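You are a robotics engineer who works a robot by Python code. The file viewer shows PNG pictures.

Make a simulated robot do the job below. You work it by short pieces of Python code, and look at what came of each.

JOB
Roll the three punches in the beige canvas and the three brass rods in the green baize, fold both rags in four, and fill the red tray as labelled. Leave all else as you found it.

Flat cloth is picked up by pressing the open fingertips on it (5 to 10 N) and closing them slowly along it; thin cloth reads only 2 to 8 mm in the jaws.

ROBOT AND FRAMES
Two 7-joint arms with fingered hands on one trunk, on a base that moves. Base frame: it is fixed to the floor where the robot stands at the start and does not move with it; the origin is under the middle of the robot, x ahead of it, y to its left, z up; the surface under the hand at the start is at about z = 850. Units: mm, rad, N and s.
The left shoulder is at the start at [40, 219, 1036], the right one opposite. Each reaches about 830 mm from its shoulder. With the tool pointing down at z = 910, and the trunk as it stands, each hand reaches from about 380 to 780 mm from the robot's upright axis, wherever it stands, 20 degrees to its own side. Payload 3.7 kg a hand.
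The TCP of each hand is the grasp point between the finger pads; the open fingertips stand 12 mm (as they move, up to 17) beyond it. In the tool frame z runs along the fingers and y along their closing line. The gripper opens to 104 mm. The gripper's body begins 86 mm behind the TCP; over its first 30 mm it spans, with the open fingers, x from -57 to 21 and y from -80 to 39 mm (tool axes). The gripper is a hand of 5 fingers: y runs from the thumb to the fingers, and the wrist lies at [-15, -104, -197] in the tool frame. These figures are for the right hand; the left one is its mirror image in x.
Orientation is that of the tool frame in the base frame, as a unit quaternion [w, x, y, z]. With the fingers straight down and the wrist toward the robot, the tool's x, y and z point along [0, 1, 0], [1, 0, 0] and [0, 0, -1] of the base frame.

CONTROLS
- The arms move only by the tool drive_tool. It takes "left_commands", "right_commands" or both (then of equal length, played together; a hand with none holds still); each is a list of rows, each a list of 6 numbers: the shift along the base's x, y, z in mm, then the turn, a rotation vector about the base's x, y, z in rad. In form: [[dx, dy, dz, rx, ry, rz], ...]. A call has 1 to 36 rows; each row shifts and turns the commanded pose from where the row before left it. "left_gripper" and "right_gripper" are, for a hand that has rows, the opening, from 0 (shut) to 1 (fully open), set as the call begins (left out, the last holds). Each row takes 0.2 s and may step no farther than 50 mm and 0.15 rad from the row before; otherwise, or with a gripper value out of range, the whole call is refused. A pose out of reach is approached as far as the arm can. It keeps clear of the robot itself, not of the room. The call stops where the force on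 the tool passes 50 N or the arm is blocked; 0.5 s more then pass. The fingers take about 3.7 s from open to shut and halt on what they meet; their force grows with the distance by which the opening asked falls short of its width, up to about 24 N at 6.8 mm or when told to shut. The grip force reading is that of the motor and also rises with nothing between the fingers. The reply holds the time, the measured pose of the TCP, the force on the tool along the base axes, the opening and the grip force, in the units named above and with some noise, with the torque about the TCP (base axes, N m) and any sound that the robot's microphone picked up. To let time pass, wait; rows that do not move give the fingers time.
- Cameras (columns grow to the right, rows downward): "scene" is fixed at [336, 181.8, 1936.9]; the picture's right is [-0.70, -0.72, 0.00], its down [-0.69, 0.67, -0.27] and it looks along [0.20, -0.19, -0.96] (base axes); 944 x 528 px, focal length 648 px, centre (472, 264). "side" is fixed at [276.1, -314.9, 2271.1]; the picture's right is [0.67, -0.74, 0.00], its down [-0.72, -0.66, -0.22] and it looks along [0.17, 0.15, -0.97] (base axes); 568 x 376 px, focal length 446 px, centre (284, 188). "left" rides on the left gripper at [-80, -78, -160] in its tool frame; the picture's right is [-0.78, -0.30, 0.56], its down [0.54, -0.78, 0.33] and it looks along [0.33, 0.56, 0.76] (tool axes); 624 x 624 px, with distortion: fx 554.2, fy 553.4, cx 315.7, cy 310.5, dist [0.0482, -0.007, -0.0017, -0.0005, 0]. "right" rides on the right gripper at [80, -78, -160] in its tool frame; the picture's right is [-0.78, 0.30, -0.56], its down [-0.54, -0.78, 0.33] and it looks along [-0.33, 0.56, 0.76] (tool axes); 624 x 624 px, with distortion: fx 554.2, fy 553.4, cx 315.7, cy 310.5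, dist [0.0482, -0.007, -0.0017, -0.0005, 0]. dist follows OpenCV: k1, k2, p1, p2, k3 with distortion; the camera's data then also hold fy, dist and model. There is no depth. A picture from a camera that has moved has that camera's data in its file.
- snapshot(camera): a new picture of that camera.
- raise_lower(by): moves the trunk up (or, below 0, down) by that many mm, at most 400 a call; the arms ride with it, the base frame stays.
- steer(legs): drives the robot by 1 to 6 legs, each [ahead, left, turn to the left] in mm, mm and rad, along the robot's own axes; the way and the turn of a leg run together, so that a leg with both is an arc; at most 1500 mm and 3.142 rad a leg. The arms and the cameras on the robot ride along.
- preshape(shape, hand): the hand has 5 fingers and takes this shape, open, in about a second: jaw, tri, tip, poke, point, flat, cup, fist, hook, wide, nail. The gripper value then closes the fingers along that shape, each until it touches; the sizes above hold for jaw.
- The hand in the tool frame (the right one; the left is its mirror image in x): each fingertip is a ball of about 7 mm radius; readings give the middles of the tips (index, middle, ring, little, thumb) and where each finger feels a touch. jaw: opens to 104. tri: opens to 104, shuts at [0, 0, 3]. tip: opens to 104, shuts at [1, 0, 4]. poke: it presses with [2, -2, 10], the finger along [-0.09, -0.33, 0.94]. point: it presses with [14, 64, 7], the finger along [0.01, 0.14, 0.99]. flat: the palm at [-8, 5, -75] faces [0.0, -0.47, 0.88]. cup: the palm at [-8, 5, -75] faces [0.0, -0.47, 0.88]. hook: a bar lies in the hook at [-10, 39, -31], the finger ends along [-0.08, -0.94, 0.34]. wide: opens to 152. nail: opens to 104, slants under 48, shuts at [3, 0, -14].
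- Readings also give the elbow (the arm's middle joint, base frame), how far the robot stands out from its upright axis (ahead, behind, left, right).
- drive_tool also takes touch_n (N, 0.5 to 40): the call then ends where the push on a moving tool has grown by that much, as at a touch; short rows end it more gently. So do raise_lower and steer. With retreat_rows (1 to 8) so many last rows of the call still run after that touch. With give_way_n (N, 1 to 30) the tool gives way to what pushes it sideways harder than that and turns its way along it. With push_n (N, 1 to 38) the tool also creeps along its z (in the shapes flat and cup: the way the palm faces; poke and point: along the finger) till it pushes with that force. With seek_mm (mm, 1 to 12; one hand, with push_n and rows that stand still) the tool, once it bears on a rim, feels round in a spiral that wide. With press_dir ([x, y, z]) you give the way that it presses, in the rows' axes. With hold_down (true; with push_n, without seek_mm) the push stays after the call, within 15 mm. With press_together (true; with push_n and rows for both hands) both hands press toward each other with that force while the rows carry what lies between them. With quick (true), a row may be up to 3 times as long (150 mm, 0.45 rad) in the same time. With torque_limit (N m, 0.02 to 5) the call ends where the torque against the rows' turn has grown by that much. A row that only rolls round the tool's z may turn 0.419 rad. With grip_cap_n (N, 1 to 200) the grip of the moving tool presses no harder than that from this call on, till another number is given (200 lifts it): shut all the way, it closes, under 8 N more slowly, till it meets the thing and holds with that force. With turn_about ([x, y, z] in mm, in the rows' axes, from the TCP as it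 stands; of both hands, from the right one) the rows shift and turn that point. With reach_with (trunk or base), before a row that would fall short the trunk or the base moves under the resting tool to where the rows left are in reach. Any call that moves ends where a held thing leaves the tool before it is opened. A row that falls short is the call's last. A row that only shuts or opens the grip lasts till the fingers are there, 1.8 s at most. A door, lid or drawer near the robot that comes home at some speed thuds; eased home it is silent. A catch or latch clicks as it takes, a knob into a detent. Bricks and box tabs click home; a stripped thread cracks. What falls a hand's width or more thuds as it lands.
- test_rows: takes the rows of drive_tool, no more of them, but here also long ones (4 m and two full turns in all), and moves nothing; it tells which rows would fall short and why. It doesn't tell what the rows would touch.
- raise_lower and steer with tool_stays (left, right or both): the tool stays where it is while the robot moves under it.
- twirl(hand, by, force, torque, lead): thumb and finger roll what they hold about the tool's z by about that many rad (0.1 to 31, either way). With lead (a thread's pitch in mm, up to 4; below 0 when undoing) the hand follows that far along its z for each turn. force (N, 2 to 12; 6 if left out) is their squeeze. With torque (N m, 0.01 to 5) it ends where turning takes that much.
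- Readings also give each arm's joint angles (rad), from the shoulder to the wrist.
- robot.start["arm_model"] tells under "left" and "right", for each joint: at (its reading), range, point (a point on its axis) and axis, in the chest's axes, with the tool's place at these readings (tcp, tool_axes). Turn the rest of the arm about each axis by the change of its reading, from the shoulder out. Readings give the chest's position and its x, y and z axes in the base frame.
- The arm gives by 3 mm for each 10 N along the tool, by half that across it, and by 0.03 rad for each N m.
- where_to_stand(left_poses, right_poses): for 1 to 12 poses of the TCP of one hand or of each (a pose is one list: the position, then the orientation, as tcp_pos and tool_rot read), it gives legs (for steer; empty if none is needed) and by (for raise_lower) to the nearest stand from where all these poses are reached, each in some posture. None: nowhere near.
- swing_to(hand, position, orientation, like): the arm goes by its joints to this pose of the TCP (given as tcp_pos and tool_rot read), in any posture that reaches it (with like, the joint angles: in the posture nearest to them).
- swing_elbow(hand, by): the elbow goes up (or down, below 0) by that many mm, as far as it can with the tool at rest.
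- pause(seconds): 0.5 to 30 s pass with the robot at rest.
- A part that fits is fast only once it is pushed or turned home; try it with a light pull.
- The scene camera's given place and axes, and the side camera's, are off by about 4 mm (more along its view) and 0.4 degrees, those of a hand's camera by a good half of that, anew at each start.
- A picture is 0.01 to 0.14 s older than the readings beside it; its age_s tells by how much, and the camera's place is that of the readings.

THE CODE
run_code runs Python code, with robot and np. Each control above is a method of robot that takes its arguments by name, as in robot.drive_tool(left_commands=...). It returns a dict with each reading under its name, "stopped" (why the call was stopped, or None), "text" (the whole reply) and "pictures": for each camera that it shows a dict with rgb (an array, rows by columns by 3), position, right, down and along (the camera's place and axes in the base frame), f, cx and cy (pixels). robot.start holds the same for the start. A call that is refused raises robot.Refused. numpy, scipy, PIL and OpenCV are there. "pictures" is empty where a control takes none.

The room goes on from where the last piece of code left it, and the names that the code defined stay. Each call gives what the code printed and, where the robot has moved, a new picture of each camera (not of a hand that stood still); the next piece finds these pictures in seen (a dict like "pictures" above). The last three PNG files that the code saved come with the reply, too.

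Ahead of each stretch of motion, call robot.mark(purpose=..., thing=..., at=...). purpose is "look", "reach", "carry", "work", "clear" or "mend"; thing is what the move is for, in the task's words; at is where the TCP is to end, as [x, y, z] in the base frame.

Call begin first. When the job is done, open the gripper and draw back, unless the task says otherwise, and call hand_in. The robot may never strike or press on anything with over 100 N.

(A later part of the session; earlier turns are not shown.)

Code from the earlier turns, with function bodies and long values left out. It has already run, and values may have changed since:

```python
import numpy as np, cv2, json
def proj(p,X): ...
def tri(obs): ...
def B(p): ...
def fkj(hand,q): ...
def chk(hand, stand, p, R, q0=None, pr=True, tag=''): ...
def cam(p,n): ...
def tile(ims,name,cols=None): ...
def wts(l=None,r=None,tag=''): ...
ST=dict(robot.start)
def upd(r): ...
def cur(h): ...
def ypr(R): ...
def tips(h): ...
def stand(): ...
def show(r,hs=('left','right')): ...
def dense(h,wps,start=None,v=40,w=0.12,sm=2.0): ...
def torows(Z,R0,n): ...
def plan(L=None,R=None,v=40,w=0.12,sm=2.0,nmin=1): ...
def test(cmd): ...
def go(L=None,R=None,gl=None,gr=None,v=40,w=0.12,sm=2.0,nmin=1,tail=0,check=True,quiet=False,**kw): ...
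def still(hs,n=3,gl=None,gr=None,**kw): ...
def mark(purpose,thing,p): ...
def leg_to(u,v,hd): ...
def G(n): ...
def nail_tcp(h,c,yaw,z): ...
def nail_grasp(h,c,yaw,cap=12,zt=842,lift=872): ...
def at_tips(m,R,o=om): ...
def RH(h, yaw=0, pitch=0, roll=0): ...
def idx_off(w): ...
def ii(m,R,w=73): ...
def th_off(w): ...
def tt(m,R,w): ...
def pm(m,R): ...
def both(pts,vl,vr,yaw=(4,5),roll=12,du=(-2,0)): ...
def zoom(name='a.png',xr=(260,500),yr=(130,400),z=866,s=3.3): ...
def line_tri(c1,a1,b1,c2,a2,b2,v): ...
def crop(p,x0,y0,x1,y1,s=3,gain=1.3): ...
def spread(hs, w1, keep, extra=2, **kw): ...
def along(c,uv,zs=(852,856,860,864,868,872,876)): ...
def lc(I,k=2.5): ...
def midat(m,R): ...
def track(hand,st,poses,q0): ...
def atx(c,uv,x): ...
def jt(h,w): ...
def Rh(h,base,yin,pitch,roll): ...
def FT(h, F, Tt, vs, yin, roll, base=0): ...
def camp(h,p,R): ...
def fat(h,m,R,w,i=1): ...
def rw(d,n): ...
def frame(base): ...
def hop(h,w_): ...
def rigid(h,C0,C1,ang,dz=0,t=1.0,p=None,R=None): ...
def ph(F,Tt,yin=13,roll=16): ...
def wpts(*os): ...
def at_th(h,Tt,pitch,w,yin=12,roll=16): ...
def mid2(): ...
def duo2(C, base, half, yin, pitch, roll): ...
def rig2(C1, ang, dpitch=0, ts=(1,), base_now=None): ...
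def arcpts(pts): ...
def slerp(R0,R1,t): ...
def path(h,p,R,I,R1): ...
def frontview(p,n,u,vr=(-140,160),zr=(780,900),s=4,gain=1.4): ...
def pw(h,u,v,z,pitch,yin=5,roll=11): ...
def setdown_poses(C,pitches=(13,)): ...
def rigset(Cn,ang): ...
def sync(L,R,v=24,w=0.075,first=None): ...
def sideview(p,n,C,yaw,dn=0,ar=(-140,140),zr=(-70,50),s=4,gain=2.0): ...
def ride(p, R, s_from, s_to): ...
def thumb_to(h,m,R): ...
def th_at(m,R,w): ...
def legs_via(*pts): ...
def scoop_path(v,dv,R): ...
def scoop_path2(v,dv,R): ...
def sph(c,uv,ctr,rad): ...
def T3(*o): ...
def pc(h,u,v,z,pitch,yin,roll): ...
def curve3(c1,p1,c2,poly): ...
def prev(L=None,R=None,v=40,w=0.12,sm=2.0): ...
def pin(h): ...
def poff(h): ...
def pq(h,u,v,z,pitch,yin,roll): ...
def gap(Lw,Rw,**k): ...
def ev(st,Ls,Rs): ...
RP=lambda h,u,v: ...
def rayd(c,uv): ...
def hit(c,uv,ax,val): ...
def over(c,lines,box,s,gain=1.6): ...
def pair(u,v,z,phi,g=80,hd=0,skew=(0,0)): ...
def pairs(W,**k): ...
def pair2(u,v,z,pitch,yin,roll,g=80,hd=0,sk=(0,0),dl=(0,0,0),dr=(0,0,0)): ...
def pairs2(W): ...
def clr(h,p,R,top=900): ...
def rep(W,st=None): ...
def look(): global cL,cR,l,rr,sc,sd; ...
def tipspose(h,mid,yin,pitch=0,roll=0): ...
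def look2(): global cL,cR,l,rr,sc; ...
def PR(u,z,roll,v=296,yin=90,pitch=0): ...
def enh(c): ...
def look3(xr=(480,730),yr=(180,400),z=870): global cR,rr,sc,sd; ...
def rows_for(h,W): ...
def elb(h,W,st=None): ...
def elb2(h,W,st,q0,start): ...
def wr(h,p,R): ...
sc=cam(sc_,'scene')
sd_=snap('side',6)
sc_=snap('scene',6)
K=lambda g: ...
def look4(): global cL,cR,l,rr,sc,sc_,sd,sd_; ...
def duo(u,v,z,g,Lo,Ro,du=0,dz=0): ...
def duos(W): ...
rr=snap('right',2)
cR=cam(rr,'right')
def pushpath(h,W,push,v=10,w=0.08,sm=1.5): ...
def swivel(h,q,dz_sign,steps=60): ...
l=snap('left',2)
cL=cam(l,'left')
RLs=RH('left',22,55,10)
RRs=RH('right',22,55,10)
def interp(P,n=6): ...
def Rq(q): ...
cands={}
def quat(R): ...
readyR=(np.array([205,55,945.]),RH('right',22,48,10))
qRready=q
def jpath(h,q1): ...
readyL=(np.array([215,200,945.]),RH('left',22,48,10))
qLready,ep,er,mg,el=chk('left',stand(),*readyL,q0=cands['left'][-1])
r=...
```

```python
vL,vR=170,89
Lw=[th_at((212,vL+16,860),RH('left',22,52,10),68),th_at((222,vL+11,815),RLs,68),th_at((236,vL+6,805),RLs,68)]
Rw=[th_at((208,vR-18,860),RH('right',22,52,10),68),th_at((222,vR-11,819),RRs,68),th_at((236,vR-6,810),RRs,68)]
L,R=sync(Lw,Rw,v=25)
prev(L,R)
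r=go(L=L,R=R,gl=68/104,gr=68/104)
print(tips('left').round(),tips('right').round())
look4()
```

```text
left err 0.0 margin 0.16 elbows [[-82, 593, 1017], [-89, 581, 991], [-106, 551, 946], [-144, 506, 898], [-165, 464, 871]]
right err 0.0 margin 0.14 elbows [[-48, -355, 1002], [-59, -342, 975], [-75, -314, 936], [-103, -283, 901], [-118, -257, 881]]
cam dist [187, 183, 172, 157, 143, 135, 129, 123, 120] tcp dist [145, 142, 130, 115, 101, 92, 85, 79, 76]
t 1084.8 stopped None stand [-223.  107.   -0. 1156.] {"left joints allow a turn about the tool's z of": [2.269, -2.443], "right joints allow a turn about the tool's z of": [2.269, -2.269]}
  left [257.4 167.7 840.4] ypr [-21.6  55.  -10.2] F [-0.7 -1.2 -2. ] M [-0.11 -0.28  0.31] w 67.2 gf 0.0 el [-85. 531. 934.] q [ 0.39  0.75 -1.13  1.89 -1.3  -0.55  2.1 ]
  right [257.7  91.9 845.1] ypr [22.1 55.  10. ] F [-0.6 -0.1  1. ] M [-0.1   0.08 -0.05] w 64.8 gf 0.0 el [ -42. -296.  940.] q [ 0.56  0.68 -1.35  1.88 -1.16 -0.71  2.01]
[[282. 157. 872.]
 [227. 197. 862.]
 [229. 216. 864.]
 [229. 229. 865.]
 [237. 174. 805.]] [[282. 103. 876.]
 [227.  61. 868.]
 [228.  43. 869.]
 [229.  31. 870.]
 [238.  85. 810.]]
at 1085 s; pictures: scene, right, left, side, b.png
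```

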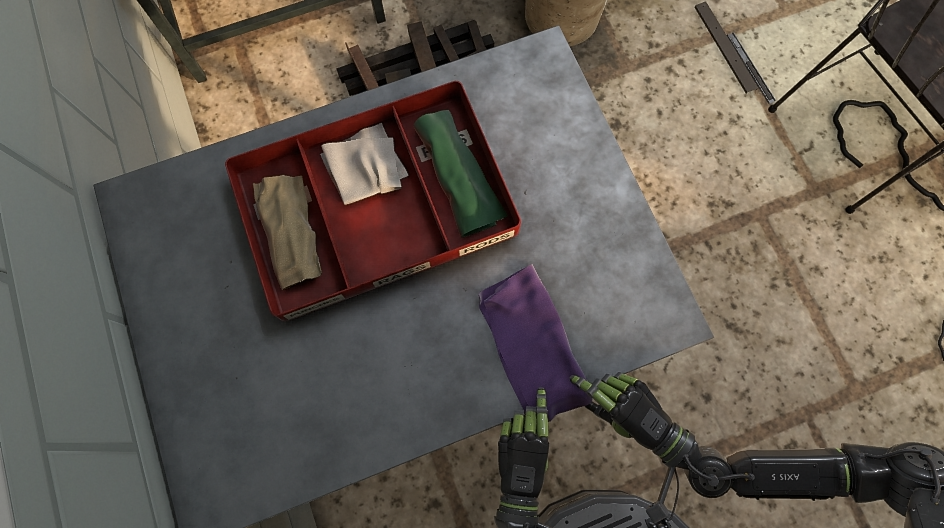

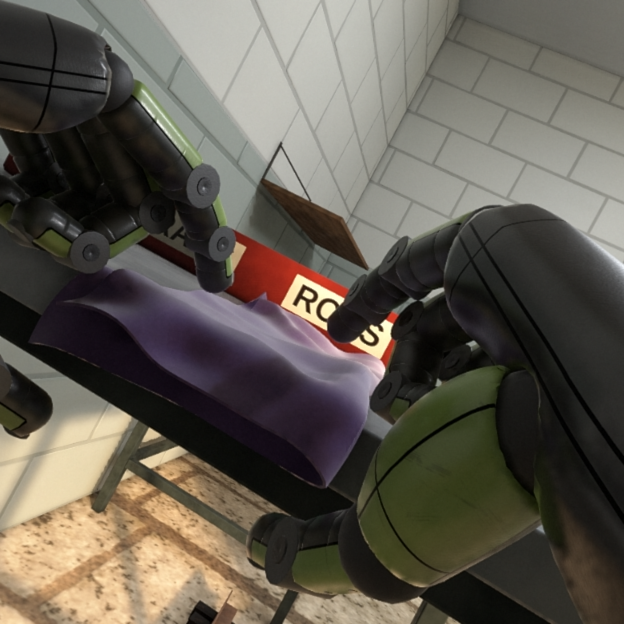

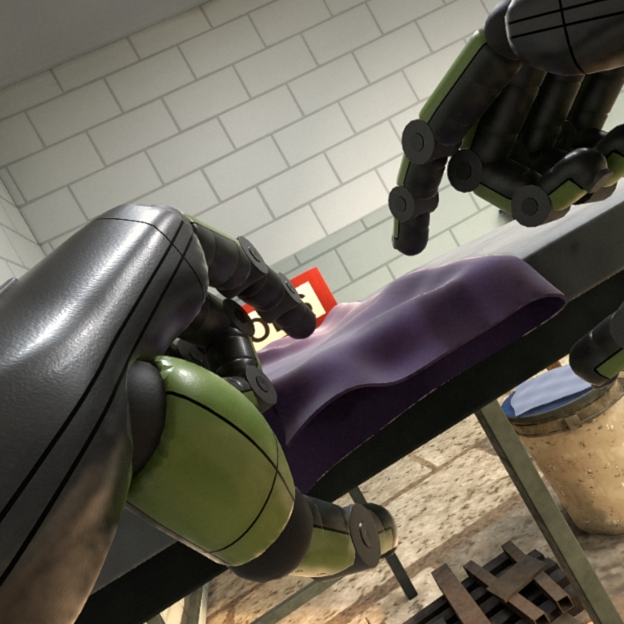

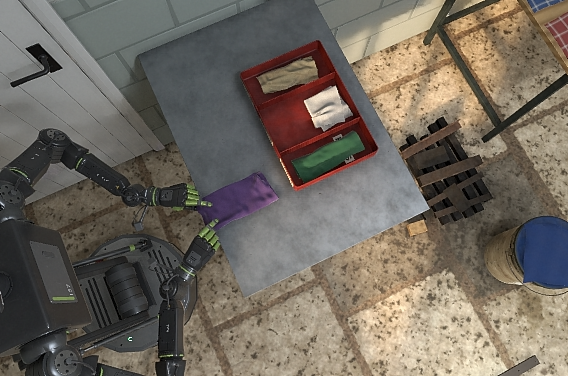

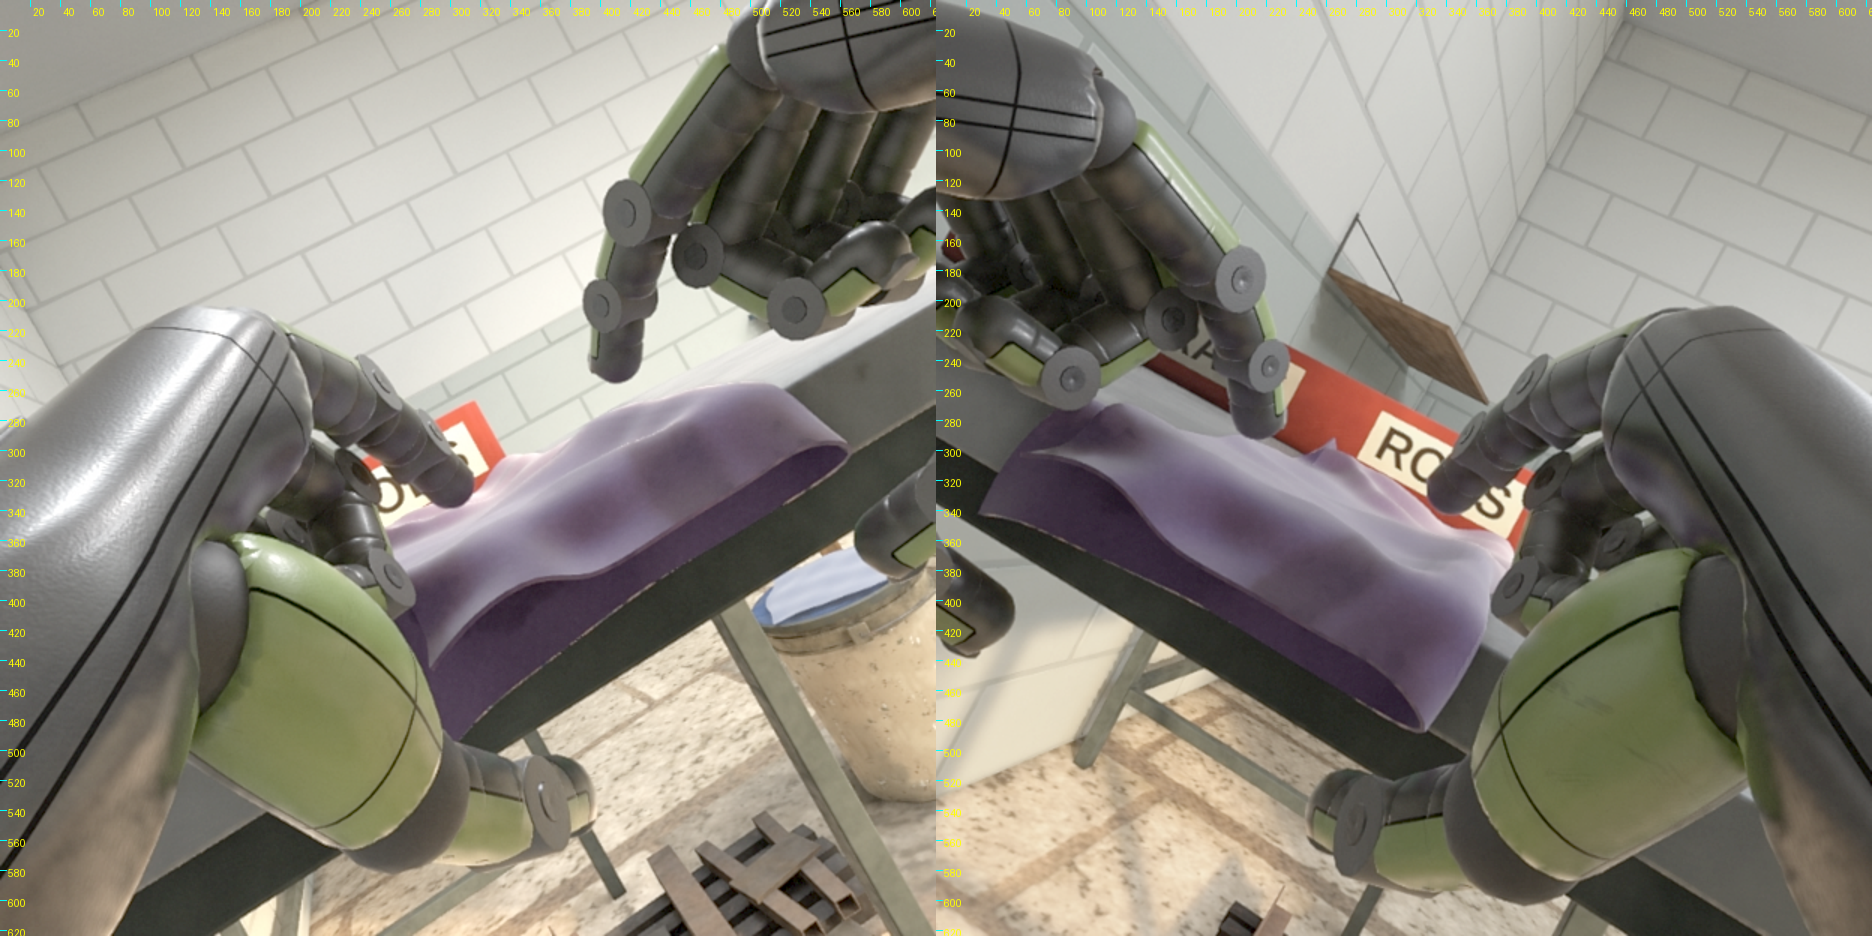

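```python
Ledge=[(304,494),(340,461),(400,420),(450,388),(520,337)]
Rpoly=np.array([(29,342),(60,351),(100,369),(150,399),(200,428),(260,461),(310,481),(326,485)],float)
tt=np.linspace(0,len(Rpoly)-1,300); RP=np.c_[np.interp(tt,range(len(Rpoly)),Rpoly[:,0]),np.interp(tt,range(len(Rpoly)),Rpoly[:,1])]
for pl in Ledge:
    best=min(((tri([(cL,np.array(pl,float)),(cR,p_)])) for p_ in RP),key=lambda o: sum(np.linalg.norm(e) for e in o[1]))
    print(pl,best[0].round(1),np.round(sum(np.linalg.norm(e) for e in best[1]),1))
print('fold',T3((cL,(565,299)),(cR,(326,485))),'top corner',T3((cL,(286,447)),(cR,(58,303))))
for v in (188,190,192): print(hit(cR,(29,342),1,v).round(1))
print('apron bottom', hit(cL,(590,285),0,262).round(1), hit(cR,(10,329),0,262).round(1),'top',hit(cL,(560,240),0,262).round(1),hit(cR,(375,432),0,262).round(1))
```

```text
(304, 494) [297.6 187.7 808.2] 0.1
(340, 461) [1074.6   98.5  603.3] 0.0
(400, 420) [548.9  81.3 748. ] 0.0
(450, 388) [389.5  80.  790.6] 0.0
(520, 337) [290.3  74.6 819.1] 2.4
fold (array([248.,  74., 832.]), [array([3.1, 3.5]), array([ 2.2, -4.7])]) top corner (array([245., 186., 838.]), [array([2. , 3.1]), array([ 1.8, -2.9])])
[244.  188.  819.9]
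[247.  190.  818.9]
[250.  192.  817.9]
apron bottom [262.   53.5 830. ] [262.  209.7 814.3] top [262.   55.5 851. ] [262.   68.  850.8]
at 1085 s; pictures: none, as the robot has not moved
```

```python
Lw=[th_at((252,vL-1,805),RLs,68)+(-2,),th_at((252,vL-1,815),RLs,68)+(-1.2,),th_at((250.5,vL,826),RLs,68)+(-1.5,)]
Rw=[th_at((252,vR+1,811),RRs,68)+(-2,),th_at((252,vR+1,820),RRs,68)+(-1.2,),th_at((250.5,vR,829),RRs,68)+(-1.5,)]
r=go(L=Lw,R=Rw,sm=1.2,touch_n=4)
print(tips('left')[[0,4]].round(),tips('right')[[0,4]].round())
look4()
```

```text
t 1086.9 stopped None stand [-223.  107.   -0. 1156.] {"left joints allow a turn about the tool's z of": [2.094, -2.269], "right joints allow a turn about the tool's z of": [2.094, -2.269]}
  left [271.8 161.6 861.6] ypr [-21.6  55.  -10.2] F [-0.4 -1.4 -2. ] M [-0.12 -0.29  0.29] w 67.2 gf 0.0 el [-70. 529. 941.] q [ 0.46  0.75 -1.14  1.91 -1.16 -0.55  2.  ]
  right [272.6  97.1 864.3] ypr [22.  55.   9.9] F [-0.6 -0.3  0.7] M [-0.07  0.06 -0.03] w 64.8 gf 0.1 el [ -31. -292.  945.] q [ 0.61  0.67 -1.33  1.89 -1.06 -0.69  1.94]
[[296. 151. 893.]
 [252. 168. 826.]] [[297. 108. 896.]
 [253.  90. 829.]]
at 1087 s; pictures: scene, right, left, side, b.png
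```

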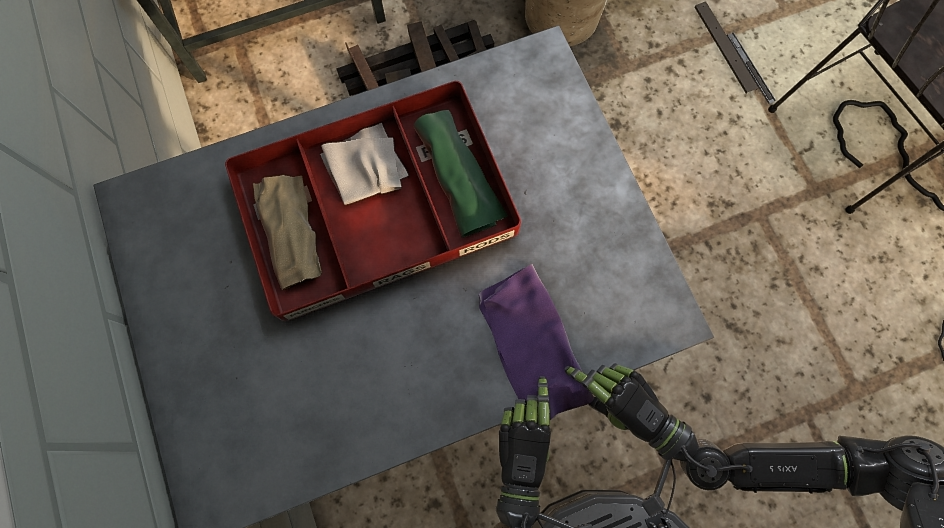

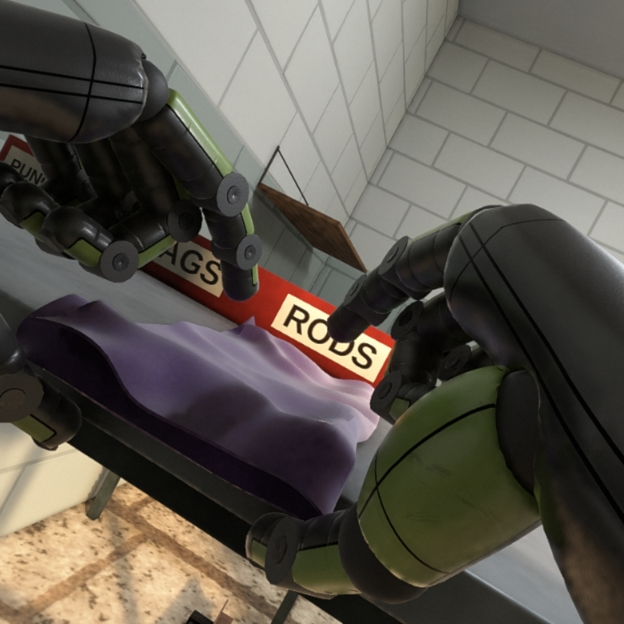

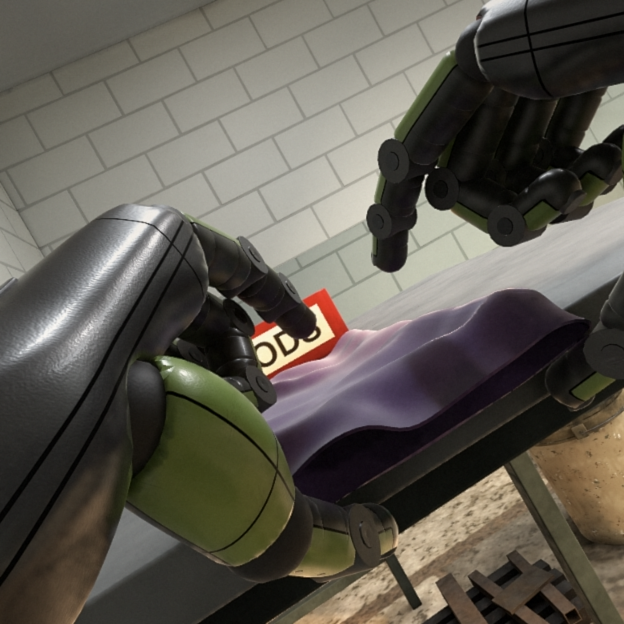

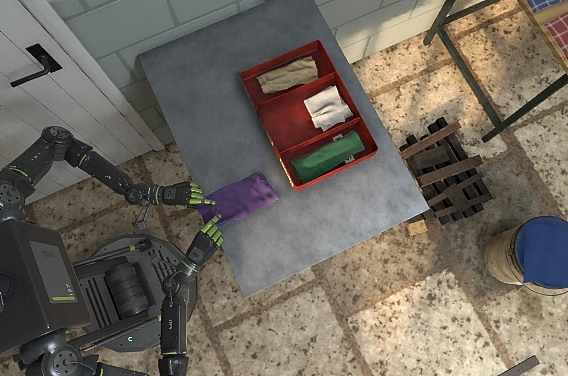

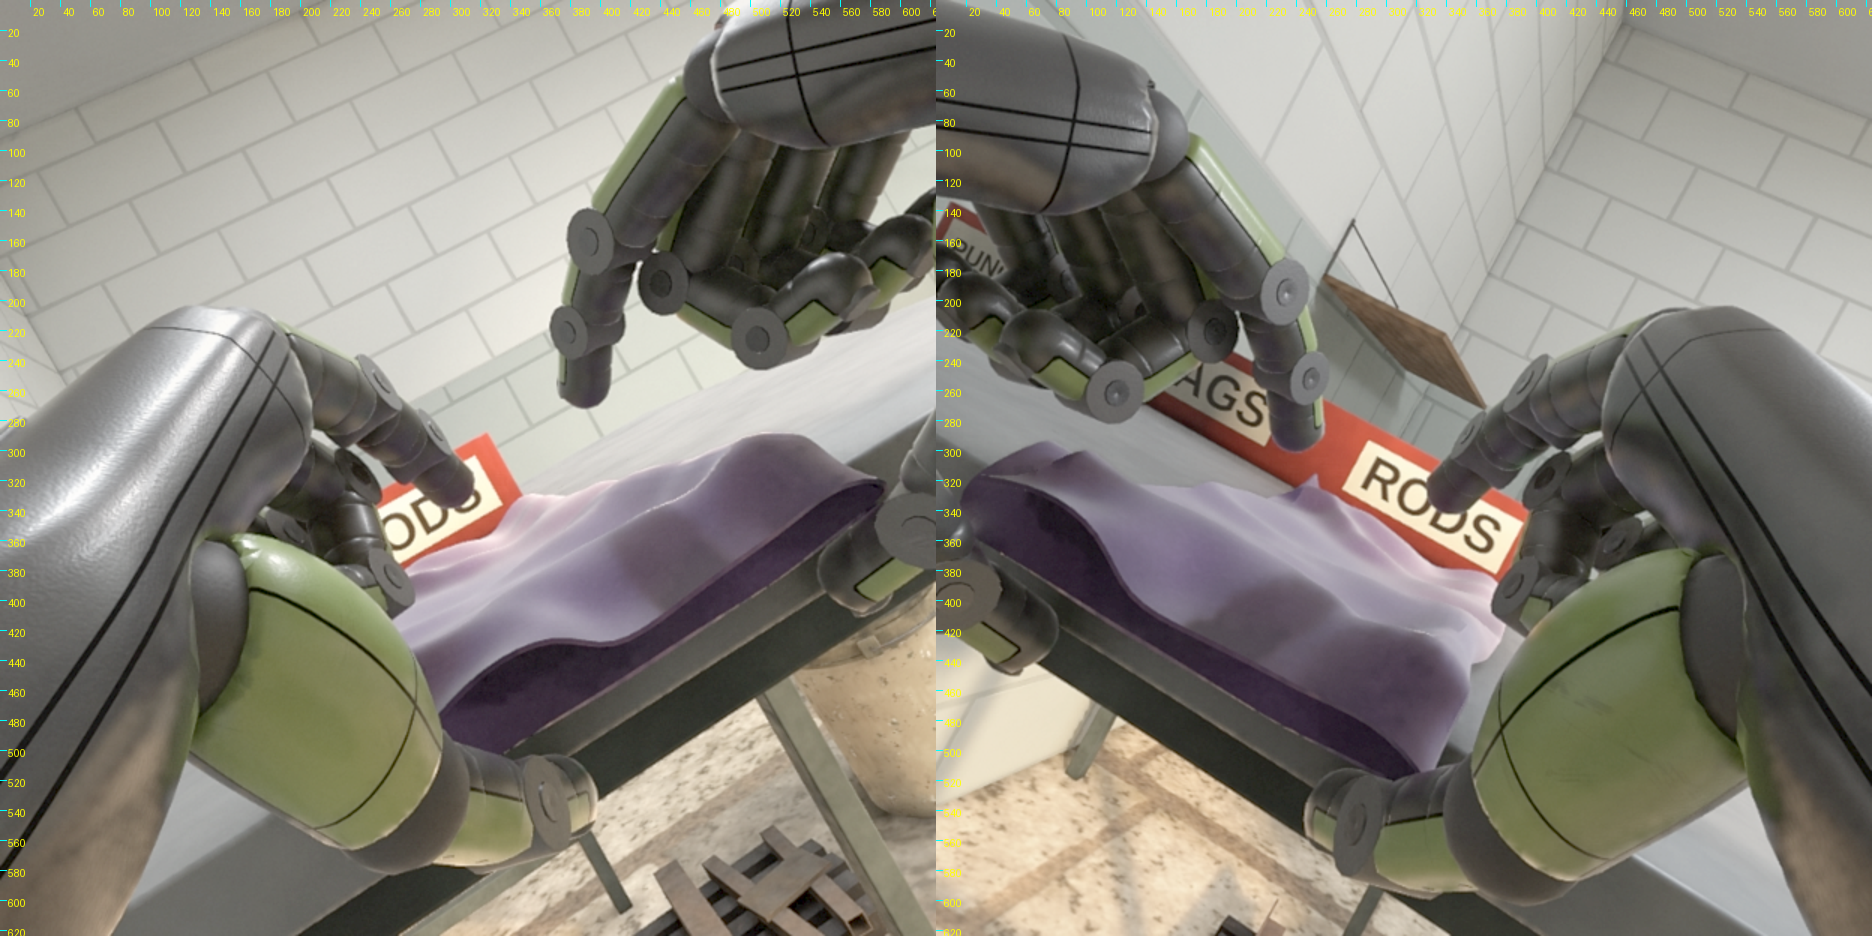

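```python
Lw=[th_at((249,vL,839),RLs,26)+(-7,)]
Rw=[th_at((249,vR,840),RRs,26)+(-7,)]
r=go(L=Lw,R=Rw,sm=1.0,gl=26/104,gr=26/104,tail=1)
print(tips('left')[[0,4]].round(),tips('right')[[0,4]].round())
look4()
```

```text
t 1089.7 stopped None stand [-223.  107.   -0. 1156.] {"left joints allow a turn about the tool's z of": [2.094, -2.443], "right joints allow a turn about the tool's z of": [2.269, -2.269]}
  left [258.4 167.  857.4] ypr [-22.7  54.9  -9.5] F [-0.5 -1.4 -2. ] M [-0.11 -0.28  0.3 ] w 24.1 gf 0.0 el [-80. 537. 942.] q [ 0.42  0.78 -1.14  1.94 -1.2  -0.55  2.03]
  right [257.8  92.1 859.3] ypr [22.1 54.9  9.9] F [-0.6  0.1  0.8] M [-0.08  0.06 -0.06] w 25.9 gf 0.2 el [ -41. -298.  943.] q [ 0.57  0.69 -1.33  1.92 -1.1  -0.7   1.95]
[[272. 161. 871.]
 [250. 170. 838.]] [[271.  99. 873.]
 [249.  89. 840.]]
at 1090 s; pictures: scene, right, left, side, b.png
```

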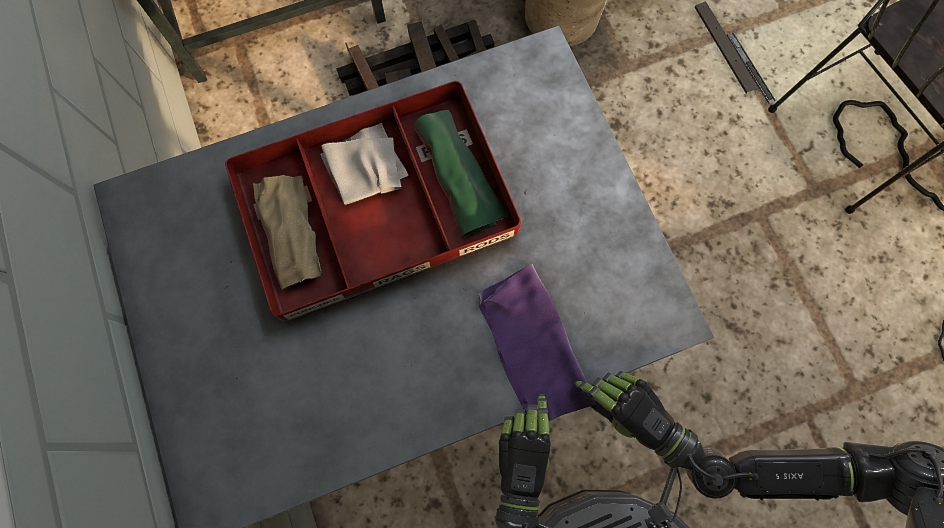

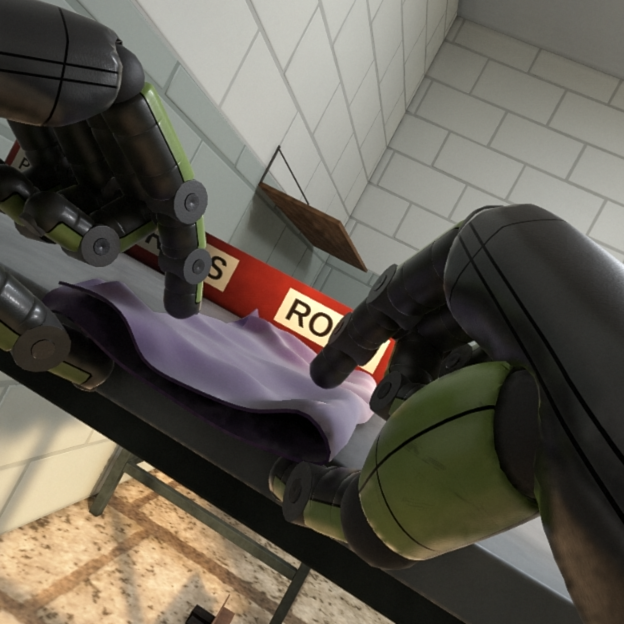

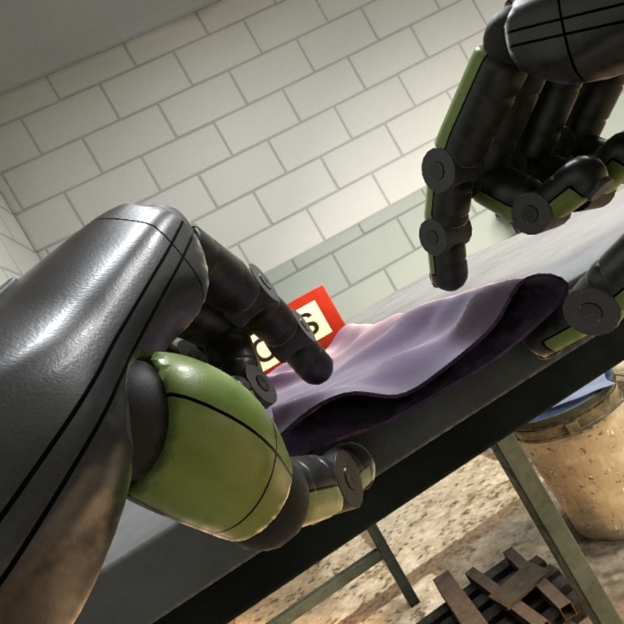

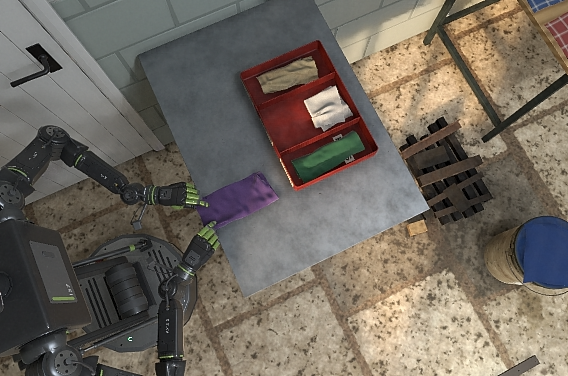

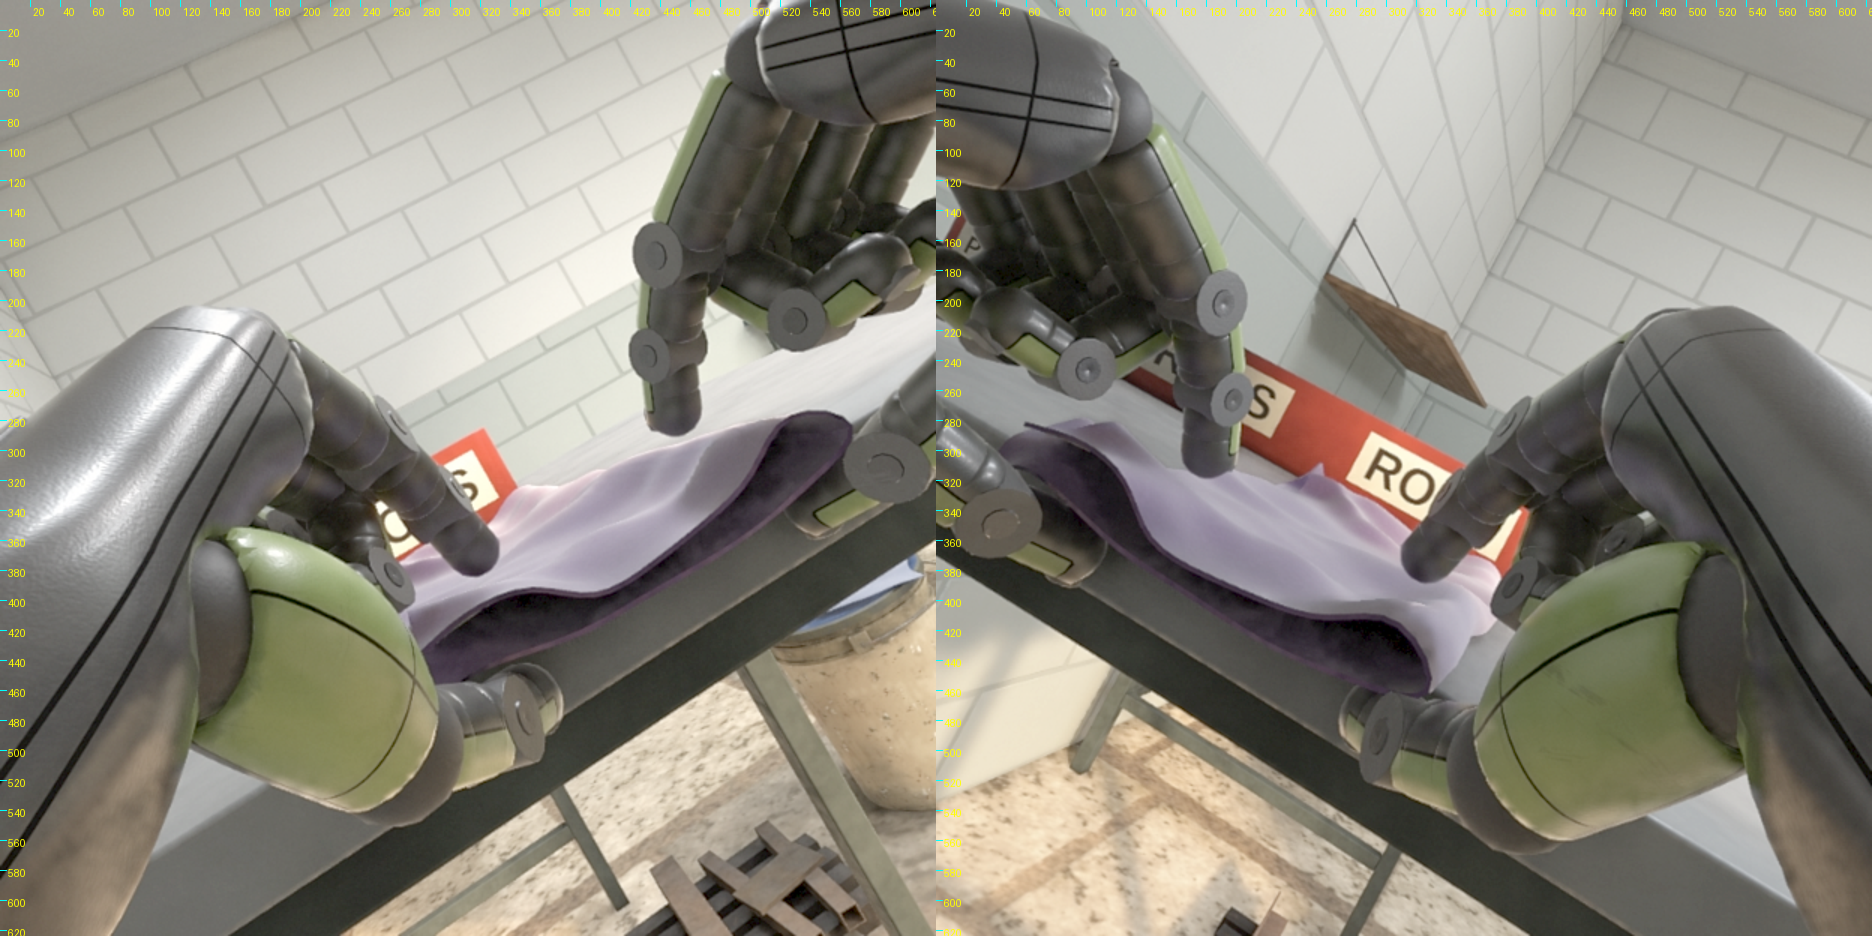

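```python
rowsL=rw((-7,2,3),3)+[[0.]*6]*4; rowsR=rw((-7,-2,2),3)+[[0.]*6]*4
r=upd(robot.drive_tool(left_commands=rowsL,right_commands=rowsR,left_gripper=0,right_gripper=0,grip_cap_n=12)); show(r)
print(tips('left')[[0,4]].round(),tips('right')[[0,4]].round(),pin('left'),pin('right'))
look4()
```

```text
t 1091.6 stopped None stand [-223.  107.   -0. 1156.] {'left_mean force': [-0.89, -0.95, -2.02], 'right_mean force': [-0.69, 0.13, 0.71], "left joints allow a turn about the tool's z of": [2.094, -2.443], "right joints allow a turn about the tool's z of": [2.269, -2.269]}
  left [251.6 169.1 860.6] ypr [-22.7  55.   -9.5] F [-0.5 -1.2 -1.9] M [-0.13 -0.28  0.25] w 0.0 gf 12.0 el [-83. 541. 944.] q [ 0.41  0.79 -1.14  1.97 -1.19 -0.56  2.01]
  right [251.2  90.5 861.6] ypr [22.  55.   9.9] F [-0.7  0.1  0.6] M [-0.06  0.03 -0.06] w 0.0 gf 11.7 el [ -42. -302.  945.] q [ 0.57  0.71 -1.35  1.95 -1.09 -0.72  1.94]
[[256. 165. 862.]
 [249. 170. 849.]] [[255.  95. 863.]
 [249.  90. 852.]] [252.39819511 167.05986083 855.66679482] [251.62607389  92.44439596 857.10972376]
at 1092 s; pictures: scene, right, left, side, b.png
```

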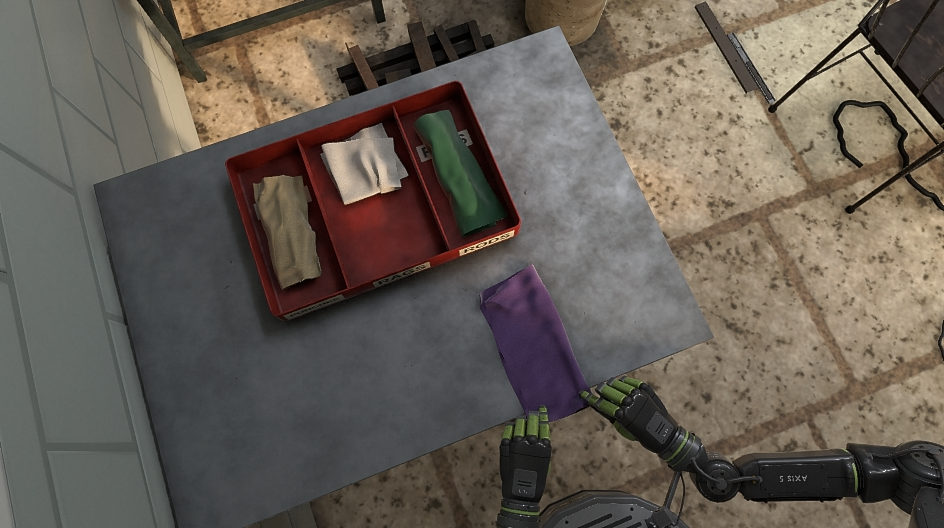

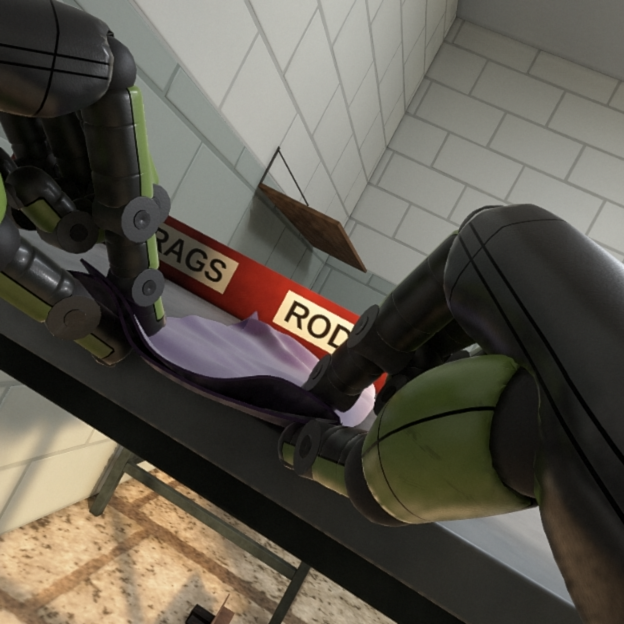

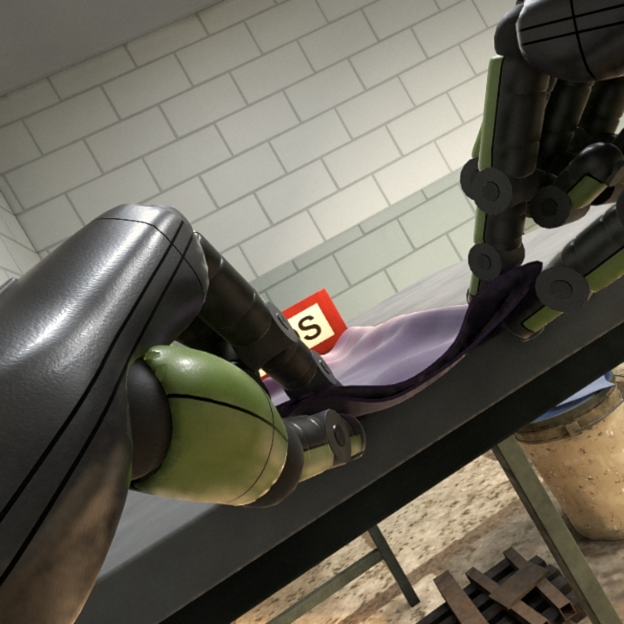

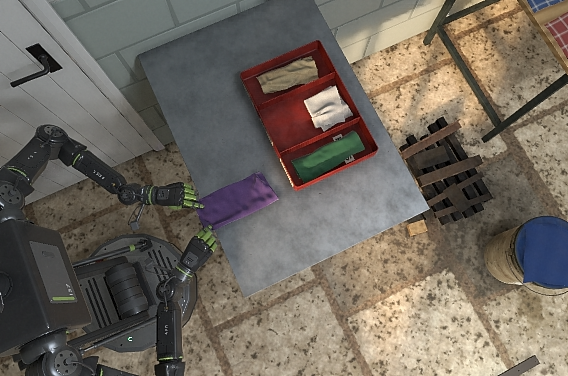

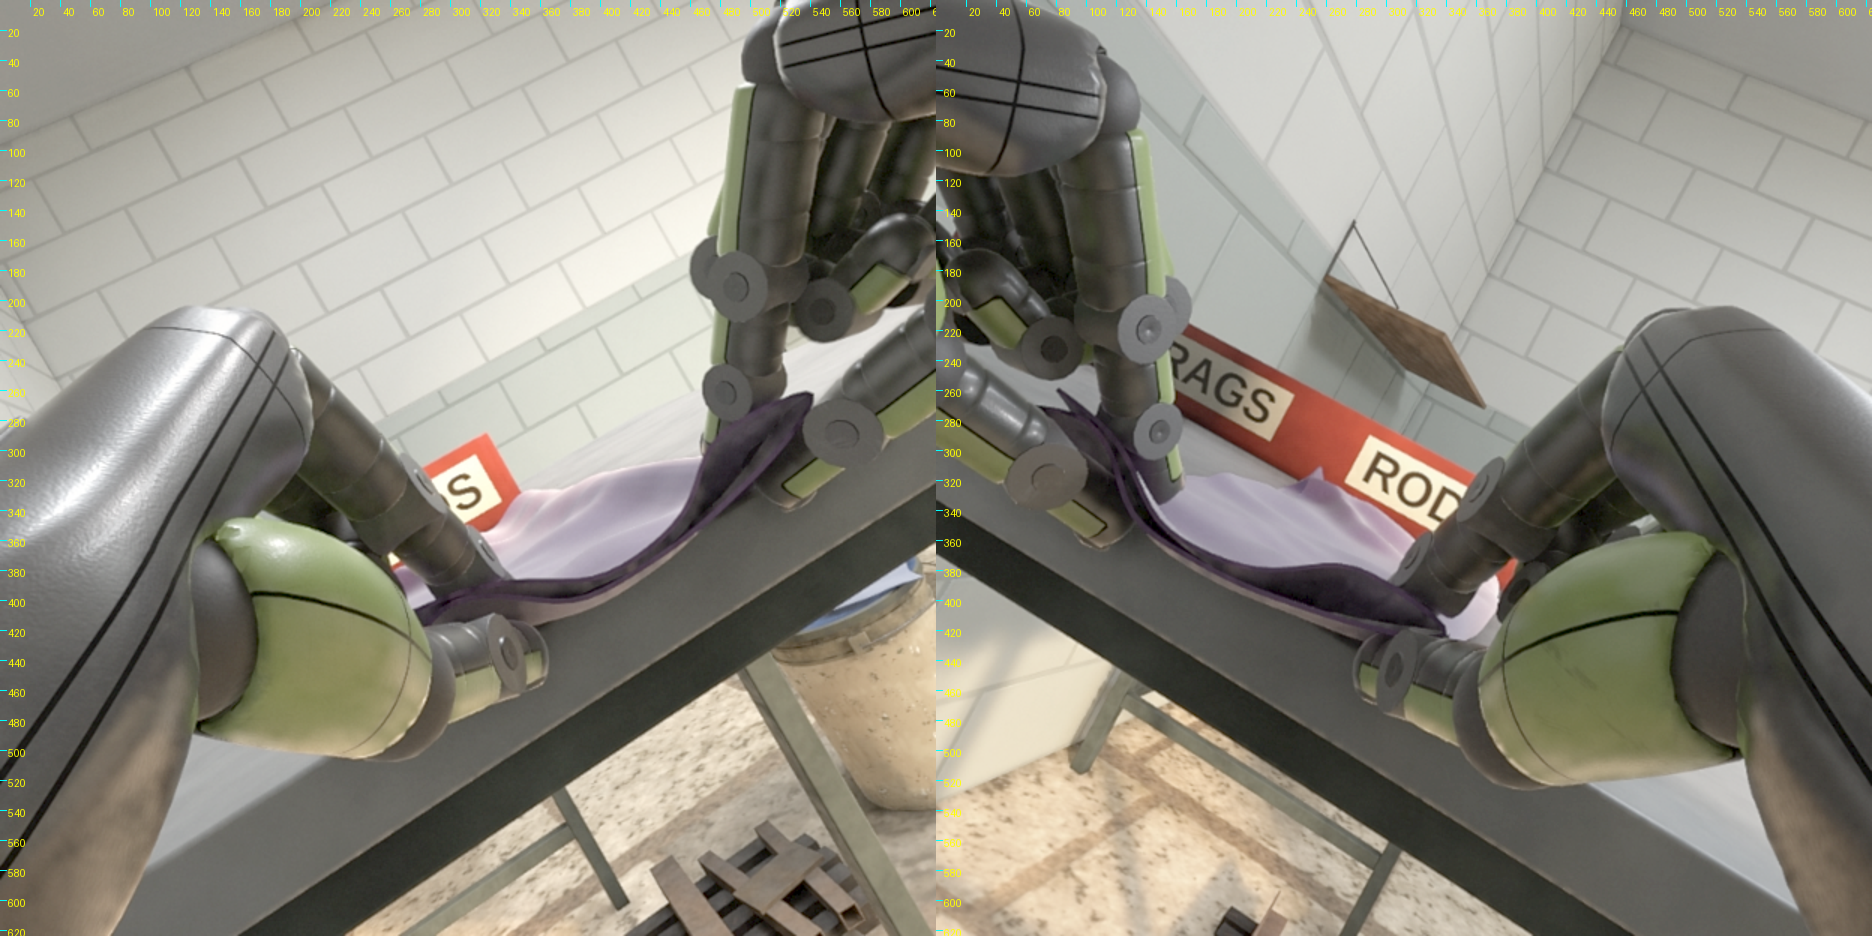

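```python
mark('carry','purple rag',(640,298,885))
Kd=dict(g=77,dl=(0,-10,-4),dr=(0,7,0))
Lw,Rw=pairs2([(256,130,880,48,23,11,76),(275,131,935,32,24,13,77),(310,136,1005,20,25,15,77),(360,150,1075,15,26,16,Kd),(410,178,1135,13,26,17,Kd),(438,208,1172,12,26,17,Kd)])
L,R=sync(Lw,Rw,v=30)
prev(L,R)
print(robot.test_rows(left_commands=rows_for('left',Lw),right_commands=rows_for('right',Rw))['text'].split('\n')[0][:300])
```

```text
left err 0.0 margin 0.38 elbows [[-94, 535, 934], [-34, 562, 1001], [34, 556, 1112], [77, 512, 1174], [94, 477, 1211]]
right err 0.0 margin 0.41 elbows [[-55, -298, 932], [-5, -314, 986], [67, -300, 1096], [114, -229, 1167], [129, -107, 1223]]
cam dist [122, 129, 133, 131, 127, 115, 107, 107, 106] tcp dist [78, 79, 79, 79, 79, 78, 78, 78, 78]
every row is in reach
at 1092 s; pictures: scene, side
```

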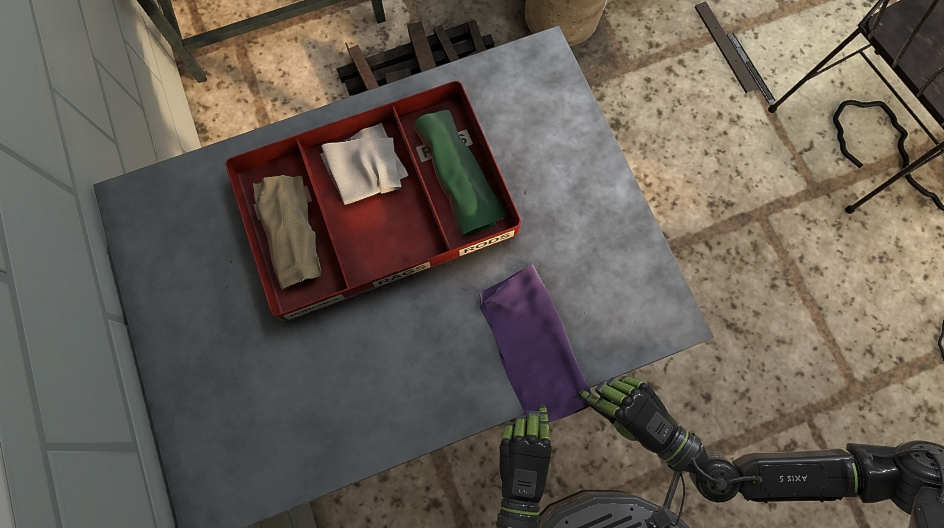

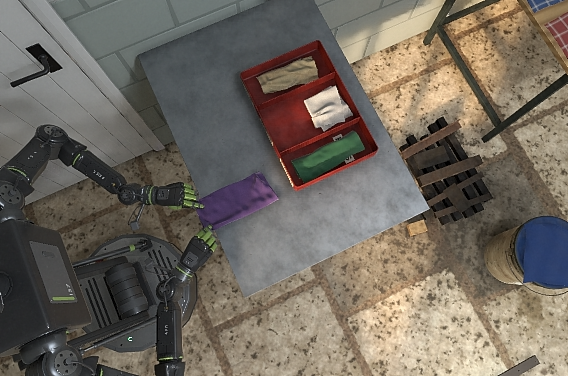

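```python
r=go(L=L,R=R,tail=2)
look4()
tile([crop(sc_,380,200,620,440,3.8,1.8),crop(sd_,170,90,310,230,6.3,1.8)],'a.png',2)
```

```text
t 1096.8 stopped None stand [-223.  107.   -0. 1156.] {'left_mean force': [-0.96, -0.59, -0.55], 'right_mean force': [-0.01, 0.88, 0.61], "left joints allow a turn about the tool's z of": [0.873, -1.571], "right joints allow a turn about the tool's z of": [1.047, -0.349]}
  left [ 440.2  247.3 1177.7] ypr [-16.1  12.3 -13. ] F [-0.5 -1.5 -0.5] M [ 0.   -0.05  0.04] w 0.0 gf 12.3 el [  78.  483. 1241.] q [ 1.87  0.57 -1.47  1.15  1.61 -1.03  0.39]
  right [ 441.5  168.7 1175.4] ypr [32.9 12.3 17.1] F [-0.4  1.2  0.6] M [-0.03 -0.07 -0.08] w 0.0 gf 12.1 el [ 122. -119. 1242.] q [ 1.83  0.09 -1.4   0.69  1.82 -1.01  0.1 ]
at 1097 s; pictures: scene, right, left, side, b.png, a.png
```

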